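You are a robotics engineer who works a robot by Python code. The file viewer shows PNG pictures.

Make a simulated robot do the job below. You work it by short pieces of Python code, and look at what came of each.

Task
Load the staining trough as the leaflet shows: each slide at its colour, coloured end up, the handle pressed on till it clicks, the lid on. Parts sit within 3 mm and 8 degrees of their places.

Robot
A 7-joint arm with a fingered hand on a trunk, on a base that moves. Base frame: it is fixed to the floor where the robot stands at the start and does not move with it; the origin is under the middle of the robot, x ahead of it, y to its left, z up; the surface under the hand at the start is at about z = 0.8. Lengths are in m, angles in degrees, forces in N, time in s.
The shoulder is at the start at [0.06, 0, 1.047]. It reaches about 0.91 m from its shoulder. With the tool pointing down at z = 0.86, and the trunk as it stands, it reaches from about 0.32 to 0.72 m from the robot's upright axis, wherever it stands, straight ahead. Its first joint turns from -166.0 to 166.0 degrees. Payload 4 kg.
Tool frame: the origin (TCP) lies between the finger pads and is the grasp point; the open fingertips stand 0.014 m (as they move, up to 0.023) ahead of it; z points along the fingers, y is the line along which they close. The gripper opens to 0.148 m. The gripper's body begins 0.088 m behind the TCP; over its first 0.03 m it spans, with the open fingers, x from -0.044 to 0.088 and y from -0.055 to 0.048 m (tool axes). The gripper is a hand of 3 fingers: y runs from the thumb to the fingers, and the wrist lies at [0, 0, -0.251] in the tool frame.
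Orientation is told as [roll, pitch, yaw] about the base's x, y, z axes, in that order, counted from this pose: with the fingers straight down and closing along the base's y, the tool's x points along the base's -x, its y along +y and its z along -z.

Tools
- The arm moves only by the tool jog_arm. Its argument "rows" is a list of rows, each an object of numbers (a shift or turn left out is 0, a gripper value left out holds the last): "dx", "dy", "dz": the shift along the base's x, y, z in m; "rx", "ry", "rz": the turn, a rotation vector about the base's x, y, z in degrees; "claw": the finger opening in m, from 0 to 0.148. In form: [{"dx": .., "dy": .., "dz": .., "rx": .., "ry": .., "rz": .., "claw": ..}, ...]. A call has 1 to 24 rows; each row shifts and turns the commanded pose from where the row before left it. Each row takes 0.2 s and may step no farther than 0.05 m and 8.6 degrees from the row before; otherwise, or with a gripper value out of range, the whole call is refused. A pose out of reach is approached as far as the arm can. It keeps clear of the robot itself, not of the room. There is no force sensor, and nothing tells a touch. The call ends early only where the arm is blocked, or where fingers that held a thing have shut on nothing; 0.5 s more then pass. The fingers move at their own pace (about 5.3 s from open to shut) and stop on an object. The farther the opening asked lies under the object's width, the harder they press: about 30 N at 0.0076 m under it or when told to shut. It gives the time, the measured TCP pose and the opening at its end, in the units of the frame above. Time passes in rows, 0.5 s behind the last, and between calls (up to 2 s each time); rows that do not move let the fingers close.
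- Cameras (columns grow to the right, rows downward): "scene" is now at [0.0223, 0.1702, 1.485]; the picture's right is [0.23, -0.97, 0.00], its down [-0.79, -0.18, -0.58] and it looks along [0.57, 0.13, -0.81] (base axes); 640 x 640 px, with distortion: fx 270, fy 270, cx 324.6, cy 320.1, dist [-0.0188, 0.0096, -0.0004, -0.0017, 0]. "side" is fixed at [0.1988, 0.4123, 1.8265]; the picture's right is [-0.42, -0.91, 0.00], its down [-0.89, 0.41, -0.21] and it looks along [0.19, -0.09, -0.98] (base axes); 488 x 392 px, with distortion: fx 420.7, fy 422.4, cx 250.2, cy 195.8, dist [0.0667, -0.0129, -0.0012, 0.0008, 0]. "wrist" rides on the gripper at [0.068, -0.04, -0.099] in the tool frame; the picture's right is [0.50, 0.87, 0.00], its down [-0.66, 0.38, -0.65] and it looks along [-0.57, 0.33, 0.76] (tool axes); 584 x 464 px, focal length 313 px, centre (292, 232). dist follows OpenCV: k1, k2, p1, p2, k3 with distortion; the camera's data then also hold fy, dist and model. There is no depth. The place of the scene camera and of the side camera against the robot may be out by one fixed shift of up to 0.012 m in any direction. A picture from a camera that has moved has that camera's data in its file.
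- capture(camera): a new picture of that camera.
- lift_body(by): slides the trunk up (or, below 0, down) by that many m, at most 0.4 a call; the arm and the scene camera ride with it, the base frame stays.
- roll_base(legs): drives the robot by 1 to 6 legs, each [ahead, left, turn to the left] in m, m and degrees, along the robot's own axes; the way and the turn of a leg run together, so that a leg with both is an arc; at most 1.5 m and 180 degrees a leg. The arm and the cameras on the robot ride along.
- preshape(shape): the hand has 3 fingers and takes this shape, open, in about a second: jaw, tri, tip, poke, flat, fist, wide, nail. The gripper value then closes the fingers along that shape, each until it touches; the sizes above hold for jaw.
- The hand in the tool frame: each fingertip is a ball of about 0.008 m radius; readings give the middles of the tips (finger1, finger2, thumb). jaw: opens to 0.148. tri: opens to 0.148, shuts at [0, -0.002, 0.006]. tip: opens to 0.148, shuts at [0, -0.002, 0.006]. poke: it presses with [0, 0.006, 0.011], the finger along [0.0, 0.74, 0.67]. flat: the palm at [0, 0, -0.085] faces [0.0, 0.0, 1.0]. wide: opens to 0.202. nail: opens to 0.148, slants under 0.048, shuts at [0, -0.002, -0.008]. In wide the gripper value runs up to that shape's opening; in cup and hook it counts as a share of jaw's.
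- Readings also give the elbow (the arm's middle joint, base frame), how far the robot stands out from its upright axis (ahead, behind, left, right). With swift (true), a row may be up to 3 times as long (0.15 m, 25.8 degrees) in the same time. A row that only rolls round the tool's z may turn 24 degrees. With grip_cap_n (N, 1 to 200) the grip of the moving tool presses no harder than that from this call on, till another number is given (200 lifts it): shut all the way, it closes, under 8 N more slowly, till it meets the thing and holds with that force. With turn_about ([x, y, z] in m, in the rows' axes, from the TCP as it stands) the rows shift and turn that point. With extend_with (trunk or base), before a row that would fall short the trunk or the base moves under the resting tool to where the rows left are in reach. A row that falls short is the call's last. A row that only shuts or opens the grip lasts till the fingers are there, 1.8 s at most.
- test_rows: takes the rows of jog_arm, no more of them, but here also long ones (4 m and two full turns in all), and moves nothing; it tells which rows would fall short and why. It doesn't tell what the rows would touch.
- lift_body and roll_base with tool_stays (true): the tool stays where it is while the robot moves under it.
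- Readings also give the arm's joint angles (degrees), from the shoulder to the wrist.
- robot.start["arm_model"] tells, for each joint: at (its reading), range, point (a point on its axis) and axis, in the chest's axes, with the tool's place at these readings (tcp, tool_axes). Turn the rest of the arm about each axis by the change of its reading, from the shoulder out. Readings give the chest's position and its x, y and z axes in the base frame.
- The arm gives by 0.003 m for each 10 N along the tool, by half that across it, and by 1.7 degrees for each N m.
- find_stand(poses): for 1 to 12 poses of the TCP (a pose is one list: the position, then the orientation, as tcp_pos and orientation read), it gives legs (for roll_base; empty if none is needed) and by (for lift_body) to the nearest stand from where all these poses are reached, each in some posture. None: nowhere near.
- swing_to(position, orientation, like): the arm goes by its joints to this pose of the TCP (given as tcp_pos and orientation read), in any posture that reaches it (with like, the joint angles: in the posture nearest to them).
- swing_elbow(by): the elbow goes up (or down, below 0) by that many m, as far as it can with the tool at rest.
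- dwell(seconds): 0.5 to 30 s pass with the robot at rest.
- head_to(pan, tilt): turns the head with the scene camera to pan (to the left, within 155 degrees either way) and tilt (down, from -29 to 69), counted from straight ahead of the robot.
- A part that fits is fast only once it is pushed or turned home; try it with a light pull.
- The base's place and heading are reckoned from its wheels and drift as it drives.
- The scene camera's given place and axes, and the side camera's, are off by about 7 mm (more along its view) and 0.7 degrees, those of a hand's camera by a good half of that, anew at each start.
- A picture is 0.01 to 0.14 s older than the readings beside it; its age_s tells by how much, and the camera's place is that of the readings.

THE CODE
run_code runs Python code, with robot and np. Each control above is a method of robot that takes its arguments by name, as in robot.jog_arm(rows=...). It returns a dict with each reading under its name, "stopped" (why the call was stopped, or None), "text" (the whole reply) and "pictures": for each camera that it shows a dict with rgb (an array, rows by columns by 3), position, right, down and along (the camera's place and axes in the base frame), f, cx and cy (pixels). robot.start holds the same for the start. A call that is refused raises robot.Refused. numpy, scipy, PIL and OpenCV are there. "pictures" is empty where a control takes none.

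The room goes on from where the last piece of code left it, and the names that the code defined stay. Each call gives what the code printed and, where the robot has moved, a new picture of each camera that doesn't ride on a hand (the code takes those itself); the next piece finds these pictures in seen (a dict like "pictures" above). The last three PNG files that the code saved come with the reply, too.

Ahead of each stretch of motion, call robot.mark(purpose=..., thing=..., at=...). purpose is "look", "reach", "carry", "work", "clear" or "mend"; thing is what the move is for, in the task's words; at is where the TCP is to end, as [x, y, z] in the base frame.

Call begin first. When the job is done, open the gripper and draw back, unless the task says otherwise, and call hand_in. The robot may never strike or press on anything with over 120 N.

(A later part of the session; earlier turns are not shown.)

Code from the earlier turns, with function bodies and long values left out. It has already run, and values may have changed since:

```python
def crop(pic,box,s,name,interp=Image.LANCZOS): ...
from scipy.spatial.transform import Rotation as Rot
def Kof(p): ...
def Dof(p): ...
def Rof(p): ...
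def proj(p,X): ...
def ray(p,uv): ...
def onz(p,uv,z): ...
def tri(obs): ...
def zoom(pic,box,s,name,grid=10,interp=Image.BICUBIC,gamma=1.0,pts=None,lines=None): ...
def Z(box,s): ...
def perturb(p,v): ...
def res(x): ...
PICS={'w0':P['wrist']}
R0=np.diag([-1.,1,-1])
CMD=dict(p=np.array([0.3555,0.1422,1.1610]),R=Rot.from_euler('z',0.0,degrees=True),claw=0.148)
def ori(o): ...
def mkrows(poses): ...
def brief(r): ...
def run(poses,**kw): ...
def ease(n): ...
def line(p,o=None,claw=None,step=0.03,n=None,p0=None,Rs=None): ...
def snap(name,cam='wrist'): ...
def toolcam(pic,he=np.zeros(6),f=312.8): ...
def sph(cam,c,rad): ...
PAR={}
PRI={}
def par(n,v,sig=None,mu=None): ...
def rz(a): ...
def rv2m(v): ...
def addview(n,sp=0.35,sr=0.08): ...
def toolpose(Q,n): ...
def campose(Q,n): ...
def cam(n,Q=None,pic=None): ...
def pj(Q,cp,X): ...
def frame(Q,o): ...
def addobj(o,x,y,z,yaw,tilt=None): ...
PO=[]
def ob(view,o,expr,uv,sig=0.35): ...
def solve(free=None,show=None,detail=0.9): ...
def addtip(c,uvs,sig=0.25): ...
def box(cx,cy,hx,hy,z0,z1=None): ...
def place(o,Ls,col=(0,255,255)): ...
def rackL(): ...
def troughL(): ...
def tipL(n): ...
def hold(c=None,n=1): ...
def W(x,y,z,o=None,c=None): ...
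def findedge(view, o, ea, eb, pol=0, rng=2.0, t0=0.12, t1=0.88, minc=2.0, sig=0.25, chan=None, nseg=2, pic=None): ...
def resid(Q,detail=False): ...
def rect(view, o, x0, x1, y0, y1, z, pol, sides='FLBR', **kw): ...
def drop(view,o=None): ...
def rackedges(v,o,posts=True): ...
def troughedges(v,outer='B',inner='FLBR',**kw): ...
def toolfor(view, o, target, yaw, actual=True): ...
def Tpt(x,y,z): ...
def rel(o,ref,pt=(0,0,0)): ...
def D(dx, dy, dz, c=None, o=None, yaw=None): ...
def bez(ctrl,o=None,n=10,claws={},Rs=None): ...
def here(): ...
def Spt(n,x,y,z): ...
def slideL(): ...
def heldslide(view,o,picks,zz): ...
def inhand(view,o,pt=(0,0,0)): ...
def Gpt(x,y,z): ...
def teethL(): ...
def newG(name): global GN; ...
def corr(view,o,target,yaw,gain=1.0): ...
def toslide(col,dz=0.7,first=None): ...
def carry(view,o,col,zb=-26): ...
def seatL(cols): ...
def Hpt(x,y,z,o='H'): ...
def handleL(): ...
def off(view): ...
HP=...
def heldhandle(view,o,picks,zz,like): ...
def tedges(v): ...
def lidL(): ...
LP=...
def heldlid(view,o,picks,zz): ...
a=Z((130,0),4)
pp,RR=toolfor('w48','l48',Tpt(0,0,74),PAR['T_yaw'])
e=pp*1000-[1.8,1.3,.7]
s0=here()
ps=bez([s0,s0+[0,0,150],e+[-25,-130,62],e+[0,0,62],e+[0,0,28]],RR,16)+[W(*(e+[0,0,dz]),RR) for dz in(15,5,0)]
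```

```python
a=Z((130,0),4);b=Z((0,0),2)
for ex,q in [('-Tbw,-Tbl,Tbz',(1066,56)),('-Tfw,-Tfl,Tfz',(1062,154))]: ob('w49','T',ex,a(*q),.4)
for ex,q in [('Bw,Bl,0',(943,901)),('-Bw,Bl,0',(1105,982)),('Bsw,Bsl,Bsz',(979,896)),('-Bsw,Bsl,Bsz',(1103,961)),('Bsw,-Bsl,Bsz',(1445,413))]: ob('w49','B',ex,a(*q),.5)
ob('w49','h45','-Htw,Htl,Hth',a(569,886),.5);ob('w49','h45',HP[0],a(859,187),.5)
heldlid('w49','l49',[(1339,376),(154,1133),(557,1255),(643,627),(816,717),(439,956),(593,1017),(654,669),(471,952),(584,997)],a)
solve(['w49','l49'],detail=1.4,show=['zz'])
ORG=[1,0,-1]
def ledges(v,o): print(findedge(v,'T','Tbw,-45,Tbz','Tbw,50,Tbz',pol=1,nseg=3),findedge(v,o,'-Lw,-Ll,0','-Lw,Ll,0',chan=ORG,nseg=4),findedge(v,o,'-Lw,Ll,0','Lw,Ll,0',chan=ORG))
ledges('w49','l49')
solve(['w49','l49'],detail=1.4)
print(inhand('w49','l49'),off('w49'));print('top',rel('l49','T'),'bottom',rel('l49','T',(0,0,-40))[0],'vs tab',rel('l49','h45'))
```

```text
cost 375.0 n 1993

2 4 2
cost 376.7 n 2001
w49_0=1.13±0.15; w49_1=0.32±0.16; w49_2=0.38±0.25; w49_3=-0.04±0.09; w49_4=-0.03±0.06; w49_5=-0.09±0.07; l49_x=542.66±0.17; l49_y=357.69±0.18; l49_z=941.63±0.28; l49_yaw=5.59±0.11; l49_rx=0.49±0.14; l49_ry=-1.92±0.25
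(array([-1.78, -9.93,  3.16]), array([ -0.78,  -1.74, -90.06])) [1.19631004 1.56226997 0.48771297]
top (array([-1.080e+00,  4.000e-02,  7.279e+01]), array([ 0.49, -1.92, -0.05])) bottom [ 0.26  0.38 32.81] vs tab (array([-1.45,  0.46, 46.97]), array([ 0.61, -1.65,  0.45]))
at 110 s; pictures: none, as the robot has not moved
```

```python
e,RR=corr('w49','l49',Tpt(0,0,42.5),PAR['T_yaw'],1.0)
h=here()[2]-e[2]
r=run([W(*(e+[0,0,dz]),RR) for dz in [h-2,h-6,h-12,10,3,0]])
p=snap('w50'); addview('w50',1.0,.15)
zoom(cam('w50'),(130,0,500,340),4,'a.png',grid=20,gamma=.8)
```

```text
corr [ 9.800e-01  2.000e-02 -2.997e+01] [-0.68  1.87  0.05]
stopped None t 111.9 tcp [0.5331, 0.3584, 0.9071] [1.5, 0.4, 96.1] open 0.0611 | cmd [0.5324 0.3569 0.908 ] [ 1.68  0.52 95.92]
  tips [[0.0298, 0.0202, 0.006], [-0.0298, 0.02, 0.0049], [-0.0003, -0.0414, 0.0064]] q [-8.5, 36.8, 20.1, 86.8, -13.5, 60.3, -154.2] chest [-0.0009, 0.1658, 1.0467]
at 112 s; pictures: scene, side, a.png
```

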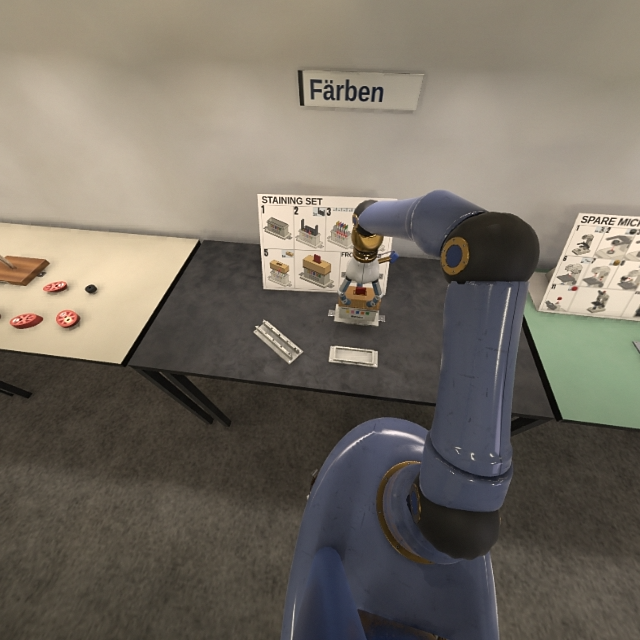

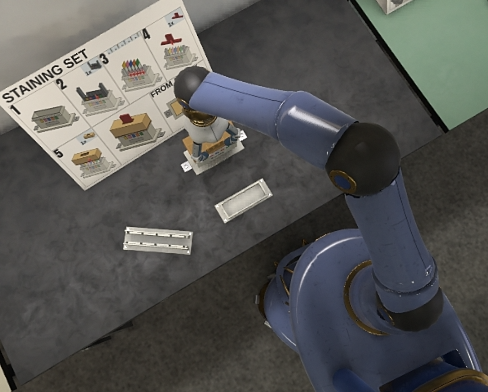

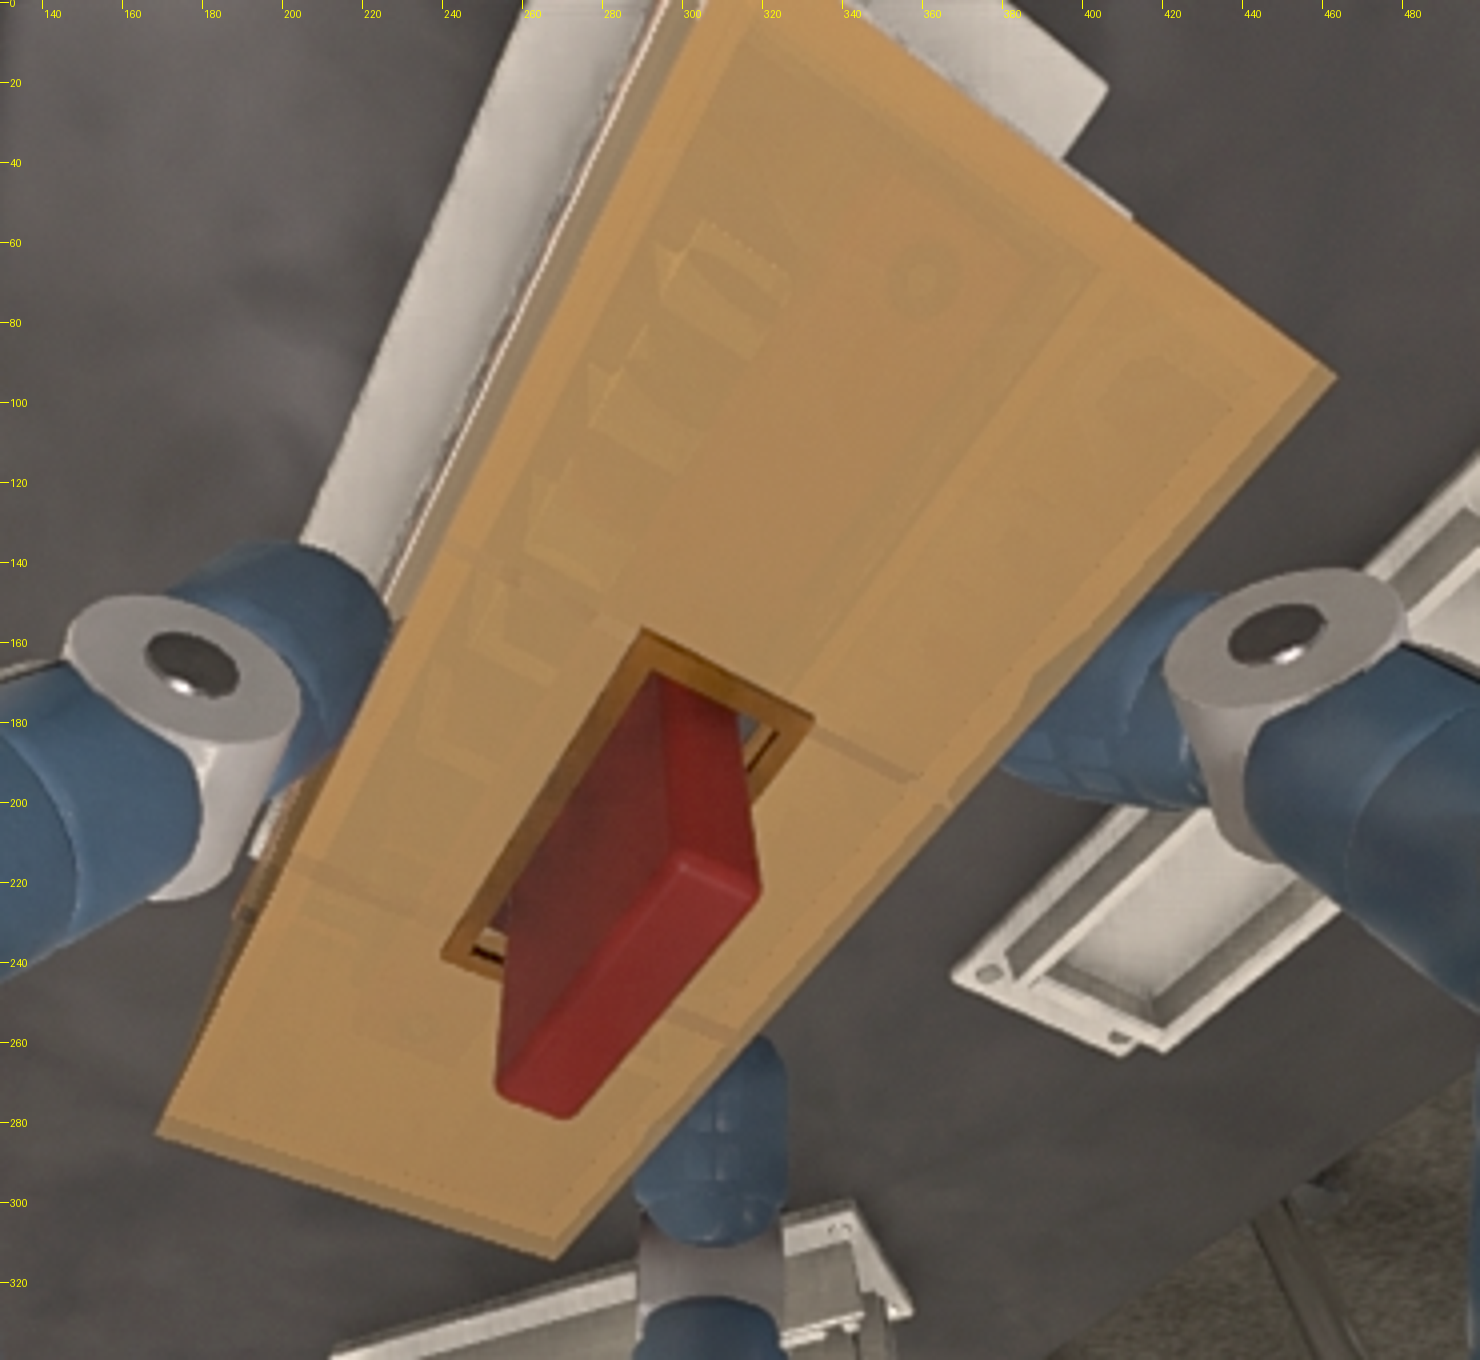

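```python
a=Z((130,0),4)
for ex,q in [('-Tbw,-Tbl,Tbz',(1111,88)),('-Tfw,-Tfl,Tfz',(1136,213)),('Tfw,Tfl,Tfz',(246,855))]: ob('w50','T',ex,a(*q),.4)
for ex,q in [('Bw,Bl,0',(949,977)),('-Bw,Bl,0',(1120,1059)),('Bsw,Bsl,Bsz',(989,973)),('-Bsw,Bsl,Bsz',(1119,1038))]: ob('w50','B',ex,a(*q),.5)
for ex,q in [(HP[0],(920,280)),(HP[8],(675,852)),(HP[9],(769,895)),(HP[10],(490,1091)),(HP[11],(571,1126))]: ob('w50','h45',ex,a(*q),.6)
heldlid('w50','l50',[(1339,376),(153,1135),(556,1262),(643,626),(816,717),(439,957),None,(654,669),(471,953),None],a)
solve(['w50','l50'],detail=1.4,show=['zz']); ledges('w50','l50'); solve(['w50','l50'],detail=1.4)
print(inhand('w50','l50'),off('w50'));print('top',rel('l50','T'),'bottom',rel('l50','T',(0,0,-40))[0],'vs tab',rel('l50','h45'))
```

```text
cost 393.1 n 2053

3 4 2
cost 396.6 n 2062
w50_0=1.33±0.10; w50_1=0.75±0.11; w50_2=-0.15±0.17; w50_3=0.05±0.07; w50_4=-0.14±0.05; w50_5=0.16±0.06; l50_x=544.16±0.13; l50_y=357.86±0.13; l50_z=910.81±0.21; l50_yaw=6.02±0.11; l50_rx=0.58±0.13; l50_ry=0.51±0.25
(array([-1.78, -9.93,  3.21]), array([ 5.000e-02, -1.530e+00, -9.009e+01])) [ 1.60537239  1.60273072 -0.11609971]
top (array([ 0.42,  0.07, 41.96]), array([0.58, 0.51, 0.38])) bottom [0.06 0.47 1.97] vs tab (array([-0.09,  0.56, 16.14]), array([0.7 , 0.78, 0.88]))
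at 112 s; pictures: none, as the robot has not moved
```

```python
e,RR=corr('w50','l50',Tpt(0,0,31.7),PAR['T_yaw'],.8)
robot.mark(purpose='work',thing='lid',at=list(e/1000))
r=run([W(*(e+[0,0,dz]),RR) for dz in [9,6.5,3.5,0.5,-2,-4]])
p=snap('w51'); PICS['w51']['cmd']=None; addview('w51',1.2,.2); PICS['w51']['cmd']=dict(CMD)
zoom(cam('w51'),(130,0,500,340),4,'a.png',grid=20,gamma=.8)
```

```text
corr [ -0.3   -0.05 -10.37] [-0.42 -0.45 -0.31]
stopped None t 113.6 tcp [0.5326, 0.3608, 0.8956] [0.9, 0.8, 95.7] open 0.0628 | cmd [0.5321 0.3569 0.8936] [ 1.27  0.99 95.6 ]
  tips [[0.0315, 0.0208, 0.0058], [-0.0307, 0.0202, 0.0047], [-0.0003, -0.0414, 0.0064]] q [-9.1, 37.5, 19.5, 88.1, -14.5, 58.0, -152.8] chest [-0.0011, 0.1657, 1.0467]
at 114 s; pictures: scene, side, a.png
```

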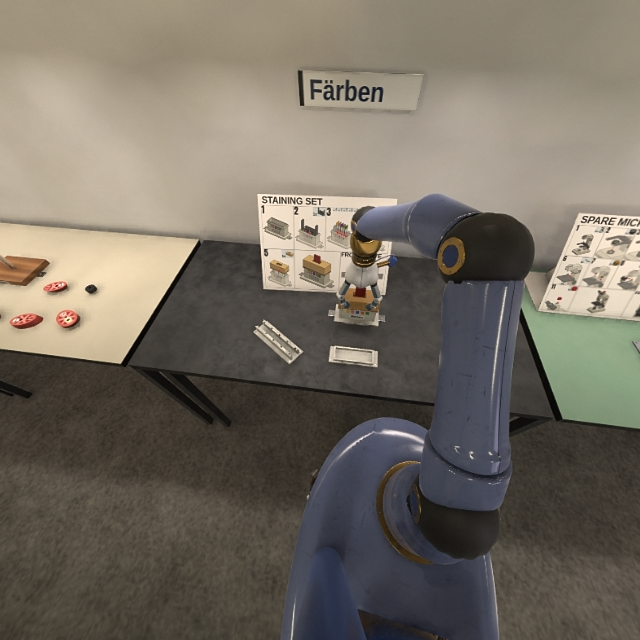

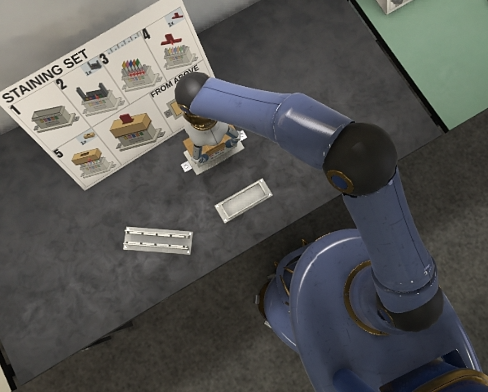

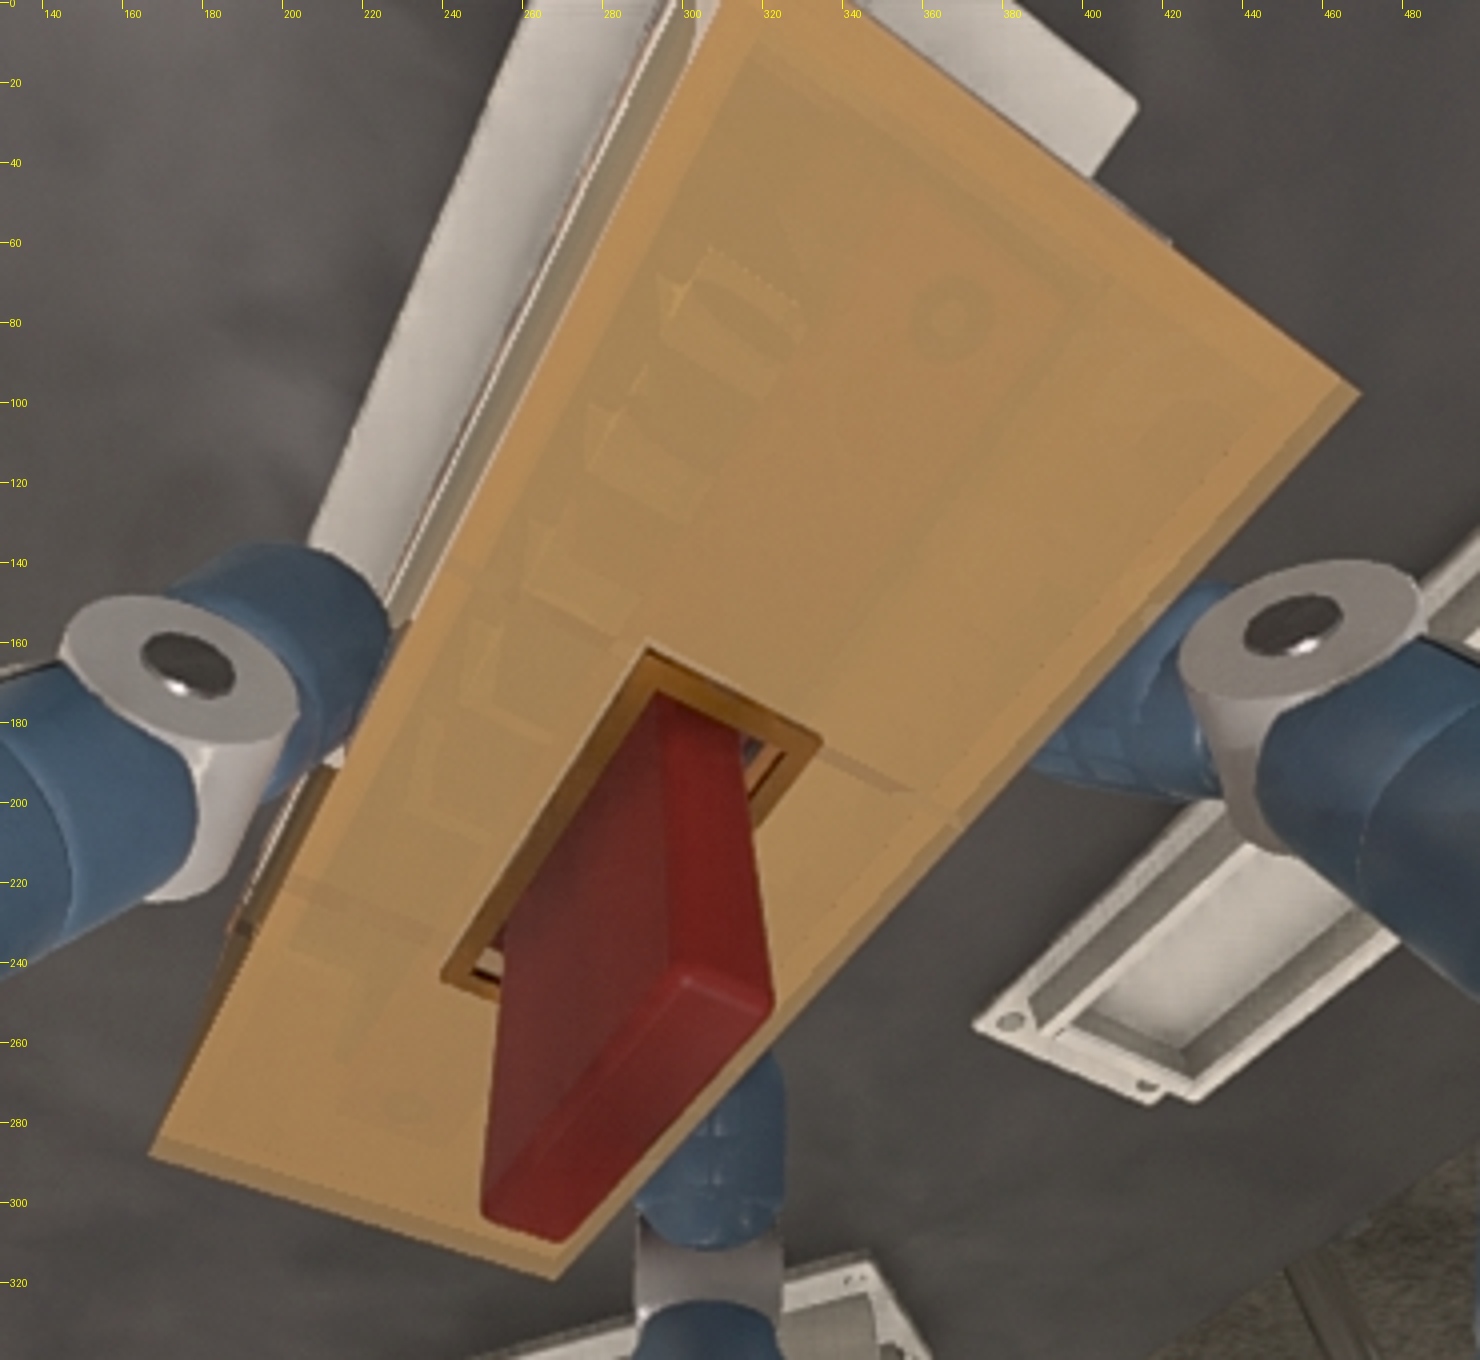

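```python
a=Z((130,0),4)
for ex,q in [('-Tbw,-Tbl,Tbz',(1142,104))]: ob('w51','T',ex,a(*q),.4)
for ex,q in [('Bw,Bl,0',(971,1025)),('-Bw,Bl,0',(1150,1107)),('Bsw,Bsl,Bsz',(1011,1021)),('-Bsw,Bsl,Bsz',(1147,1085))]: ob('w51','B',ex,a(*q),.5)
for ex,q in [(HP[0],(951,318)),(HP[8],(677,966)),(HP[9],(782,1010)),(HP[10],(474,1218)),(HP[11],(563,1250))]: ob('w51','h45',ex,a(*q),.6)
heldlid('w51','l51',[(1363,393),(146,1155),(555,1282),(646,640),(825,737),(438,980),None,(658,690),(469,974),None],a)
solve(['w51','l51'],detail=1.4,show=['zz']); ledges('w51','l51'); solve(['w51','l51'],detail=1.4)
print(inhand('w51','l51'),off('w51'));print('top',rel('l51','T'),'bottom',rel('l51','T',(0,0,-40))[0],'ledge',PAR['Tfz'],'vs tab',rel('l51','h45'))
```

```text
cost 410.8 n 2110

3 4 2
cost 414.4 n 2119
w51_0=1.19±0.09; w51_1=-1.62±0.11; w51_2=-0.44±0.16; w51_3=0.03±0.08; w51_4=-0.03±0.05; w51_5=0.00±0.07; l51_x=543.69±0.12; l51_y=357.98±0.14; l51_z=901.18±0.20; l51_yaw=5.39±0.11; l51_rx=0.09±0.14; l51_ry=-0.13±0.24
(array([-1.97, -9.73,  6.26]), array([-5.000e-02, -1.440e+00, -9.025e+01])) [1.62564224 2.00520407 1.45068772]
top (array([-3.000e-02,  2.300e-01,  3.234e+01]), array([ 0.09, -0.13, -0.25])) bottom [ 0.06  0.29 -7.66] ledge -7.880764170322859 vs tab (array([-0.59,  0.74,  6.52]), array([0.2 , 0.14, 0.25]))
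at 114 s; pictures: none, as the robot has not moved
```

```python
end=np.array([470,255,1030.])
robot.mark(purpose='clear',thing='lid',at=list(end/1000))
r=run([D(0,0,1,0.092),D(-.5,0,1.5),D(-1.5,0,1.5),D(-2,0,1.5),D(-2,0,1.5)],grip_cap_n=200)
assert r['opening']>0.086
ps=[D(0,0,6),D(0,0,20),D(0,0,40)]; s0=ps[-1][0]*1000
ps+=bez([s0,s0+[0,0,75],end],55,8)
r=run(ps)
p=snap('w52'); addview('w52',1.0,.15)
zoom(cam('w52'),(0,0,584,464),2,'a.png',grid=50)
q=snap('scF','scene'); zoom(q,(235,265,405,380),7,'b.png',grid=0)
q=snap('sdF','side'); zoom(q,(110,105,290,265),6,'c.png',grid=0)
```

```text
stopped None t 115.0 tcp [0.5307, 0.3597, 0.8966] [0.9, 0.8, 95.7] open 0.0912 | cmd [0.5301 0.3567 0.8951] [ 1.27  0.99 95.6 ]
  tips [[0.0464, 0.0263, 0.0057], [-0.0455, 0.0273, 0.006], [0.0001, -0.0542, 0.0059]] q [-9.0, 37.2, 19.6, 88.6, -14.4, 57.9, -152.8] chest [-0.0009, 0.1658, 1.0467]
stopped None t 117.7 tcp [0.4713, 0.2561, 1.0295] [0.1, -0.1, 55.1] open 0.0915 | cmd [0.47  0.255 1.03 ] [ 0.  0. 55.]
  tips [[0.0464, 0.0263, 0.0057], [-0.0455, 0.0273, 0.006], [0.0001, -0.0542, 0.0059]] q [-0.5, 12.7, 13.8, 99.7, -3.1, 67.9, -129.9] chest [-0.0007, 0.1658, 1.0467]
at 118 s; pictures: scene, side, a.png, b.png, c.png
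```

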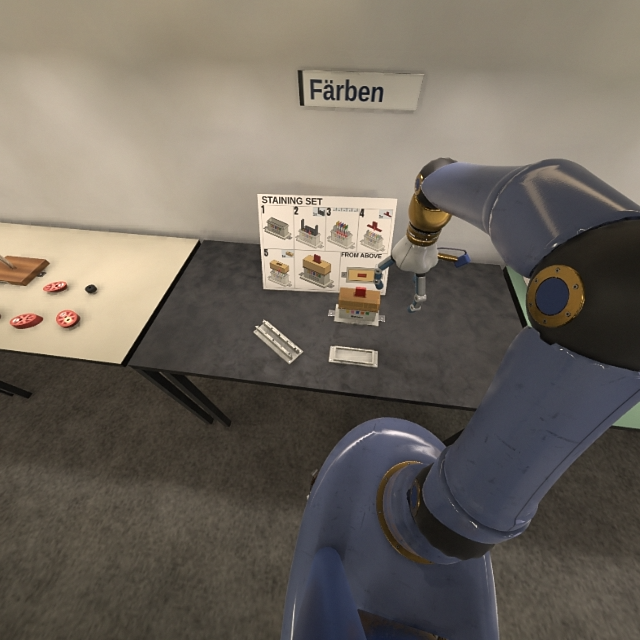

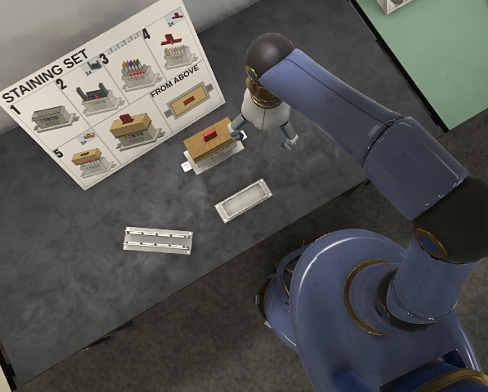

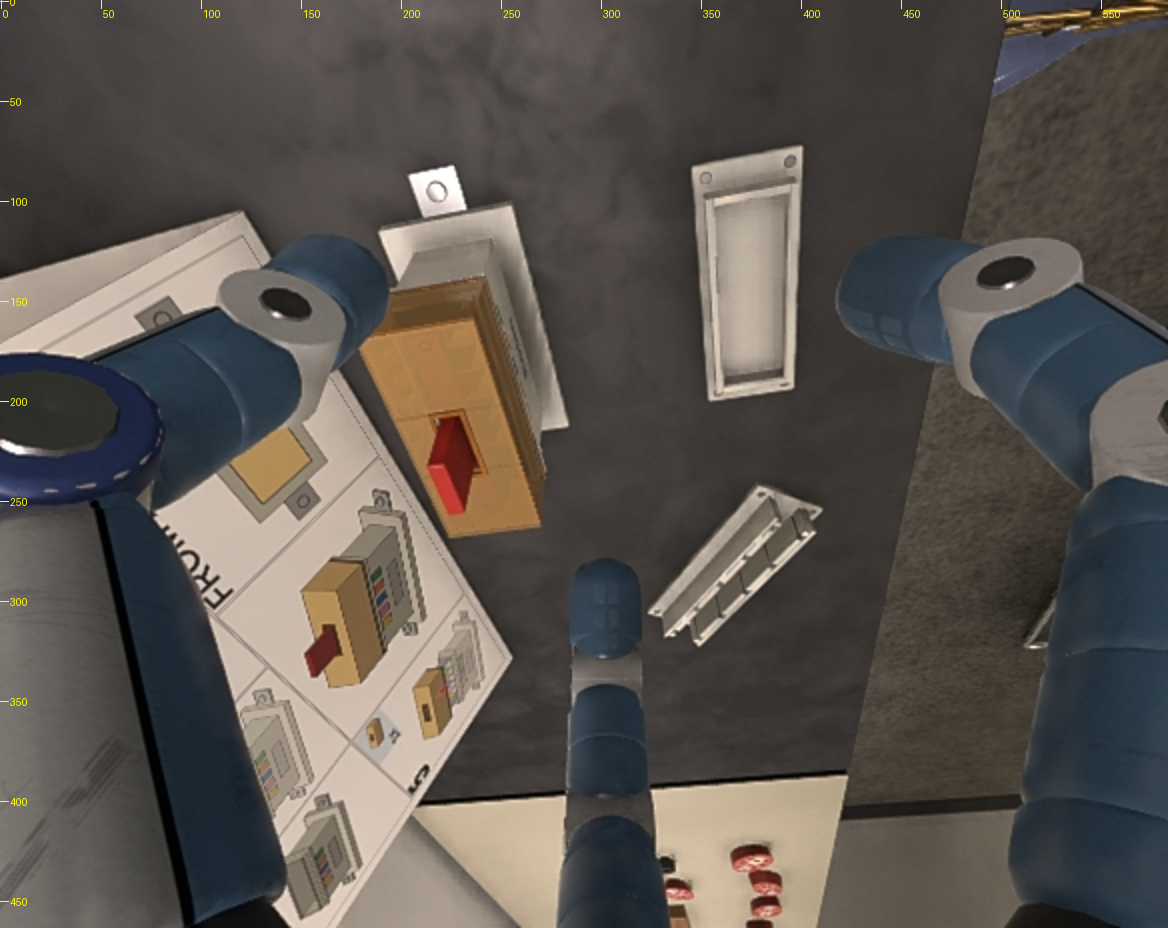

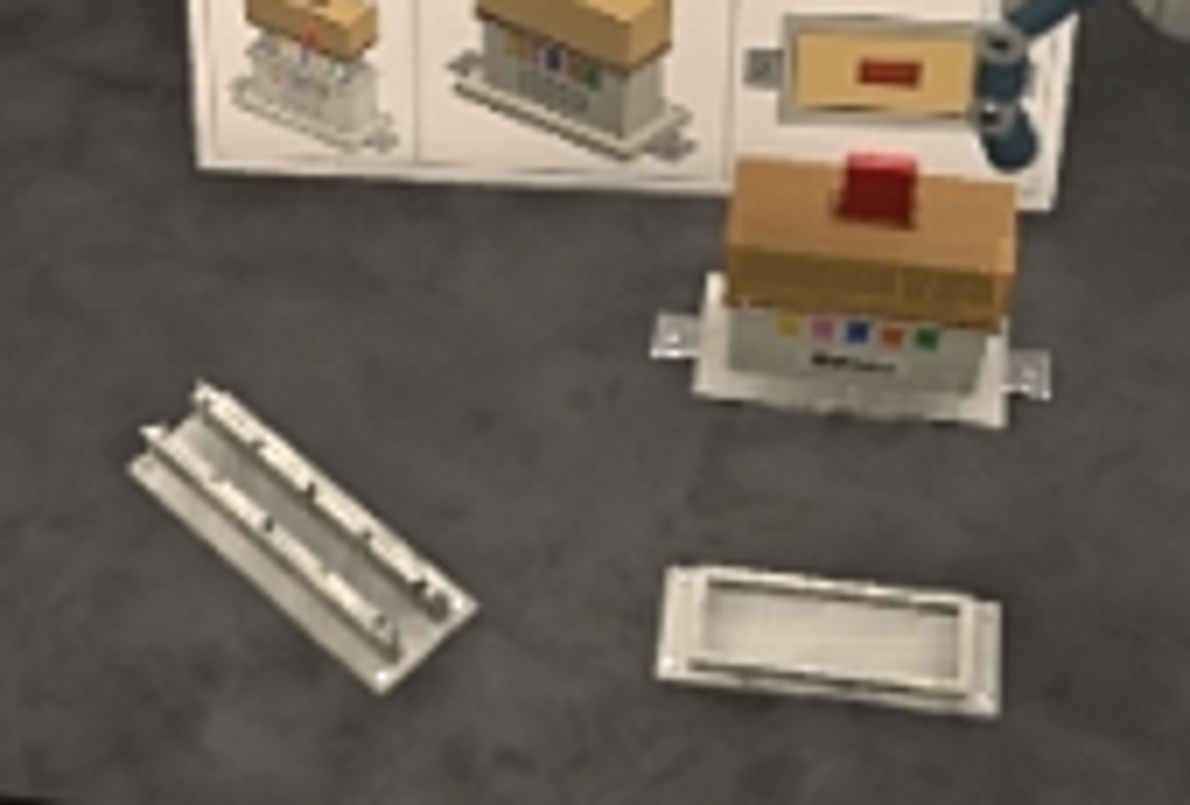

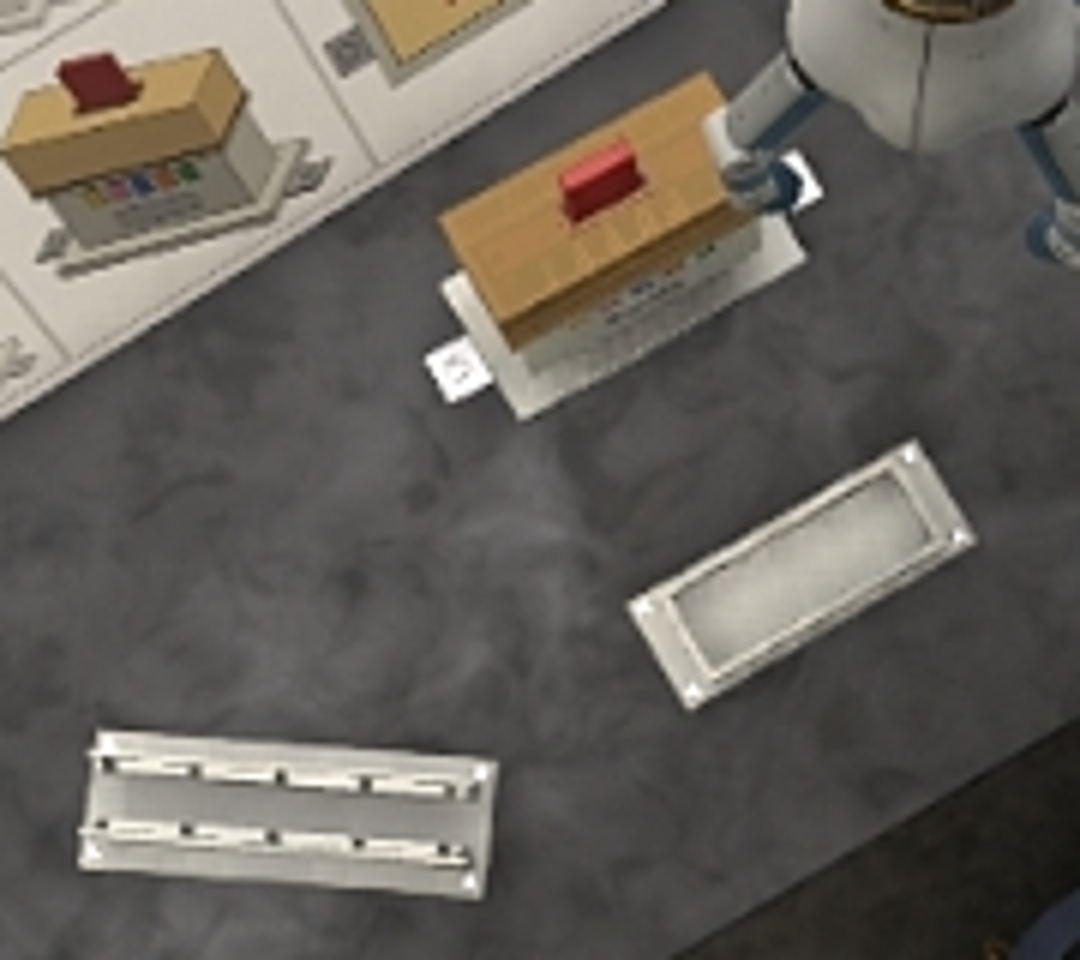

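```python
b=Z((0,0),2)
for ex,q in [('-Tbw,-Tbl,Tbz',(512,206)),('Tbw,-Tbl,Tbz',(378,231)),('-Tbw,Tbl,Tbz',(569,427)),('-Tew,-Tel,Tez',(454,167)),('Tew,-Tel,Tez',(408,175))]: ob('w52','T',ex,b(*q),.6)
for ex,q in [('Bsw,-Bsl,Bsz',(706,178)),('-Bsw,-Bsl,Bsz',(790.5,162))]: ob('w52','B',ex,b(*q),.6)
solve(['w52'],detail=1.5)
Q=PAR; ideal=box(0,0,Q['Lw'],Q['Ll'],Q['Tfz']+40)+box(0,0,Q['Tfw'],Q['Tfl'],Q['Tfz'])+box(0,0,Q['Htw'],Q['Htl'],25.3+Q['Hth'])
zoom(cam('w52'),(165,95,300,280),6,'a.png',grid=20,gamma=.8,lines=place('T',ideal))
zoom(cam('w52'),(175,110,275,200),11,'b.png',grid=20,gamma=.7)
```

```text
cost 415.9 n 2139
w52_0=0.87±0.60; w52_1=0.15±0.55; w52_2=-0.23±0.68; w52_3=0.01±0.13; w52_4=-0.08±0.13; w52_5=-0.00±0.11
at 118 s; pictures: a.png, b.png
```

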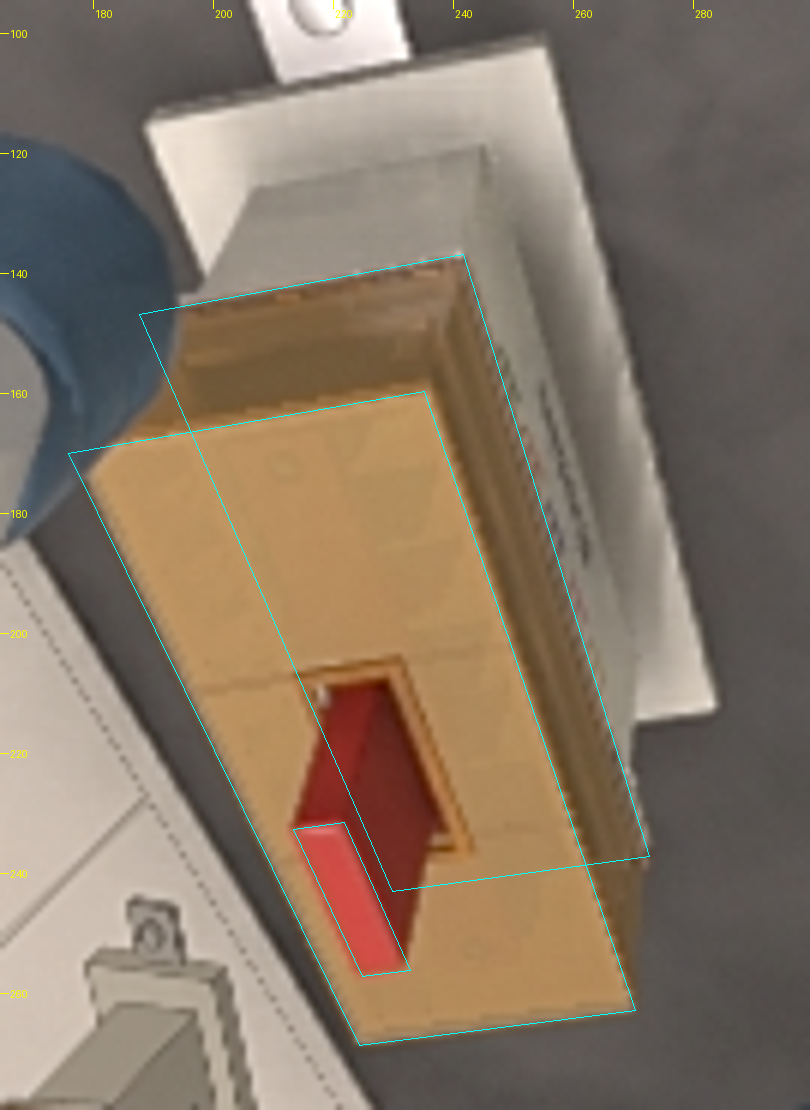

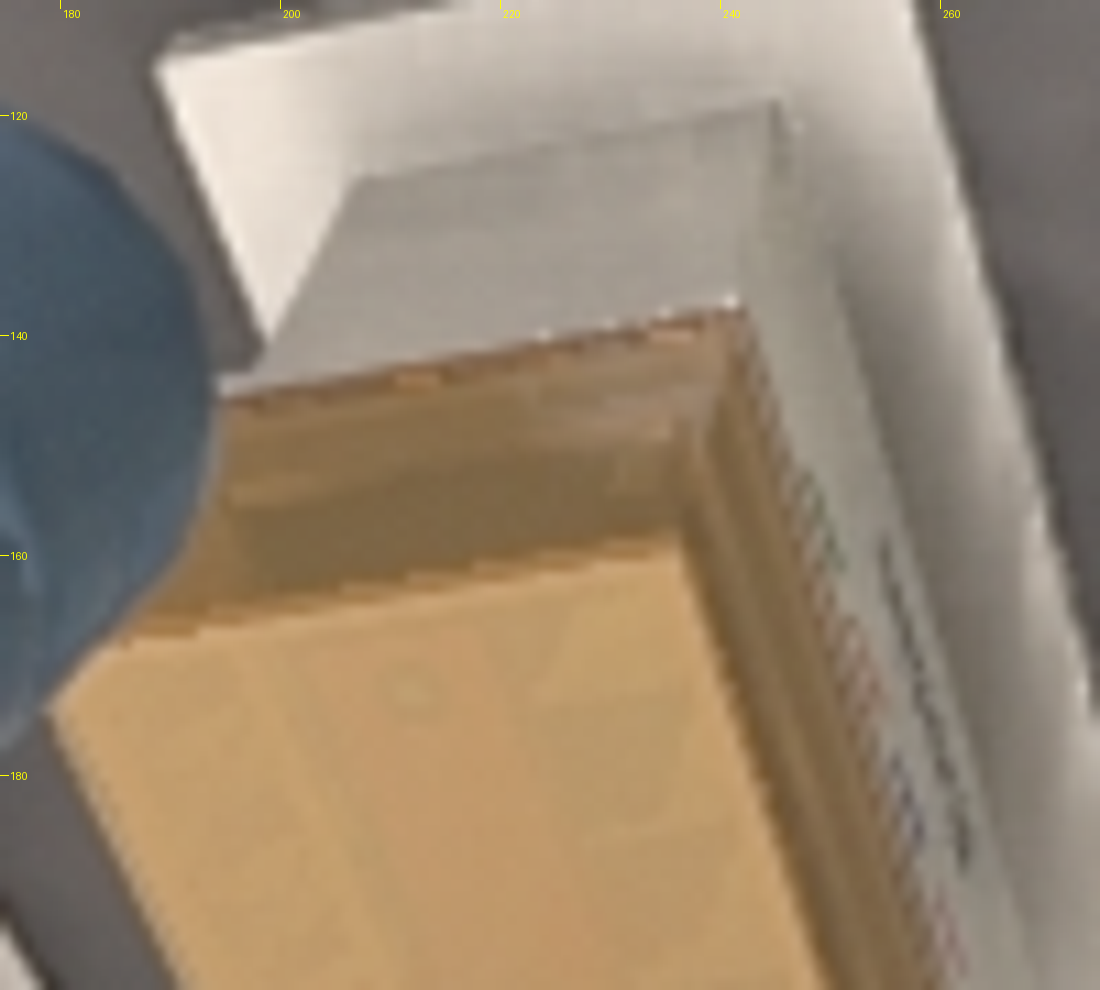

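Request:
hand_in()

```text
Handed in.
```

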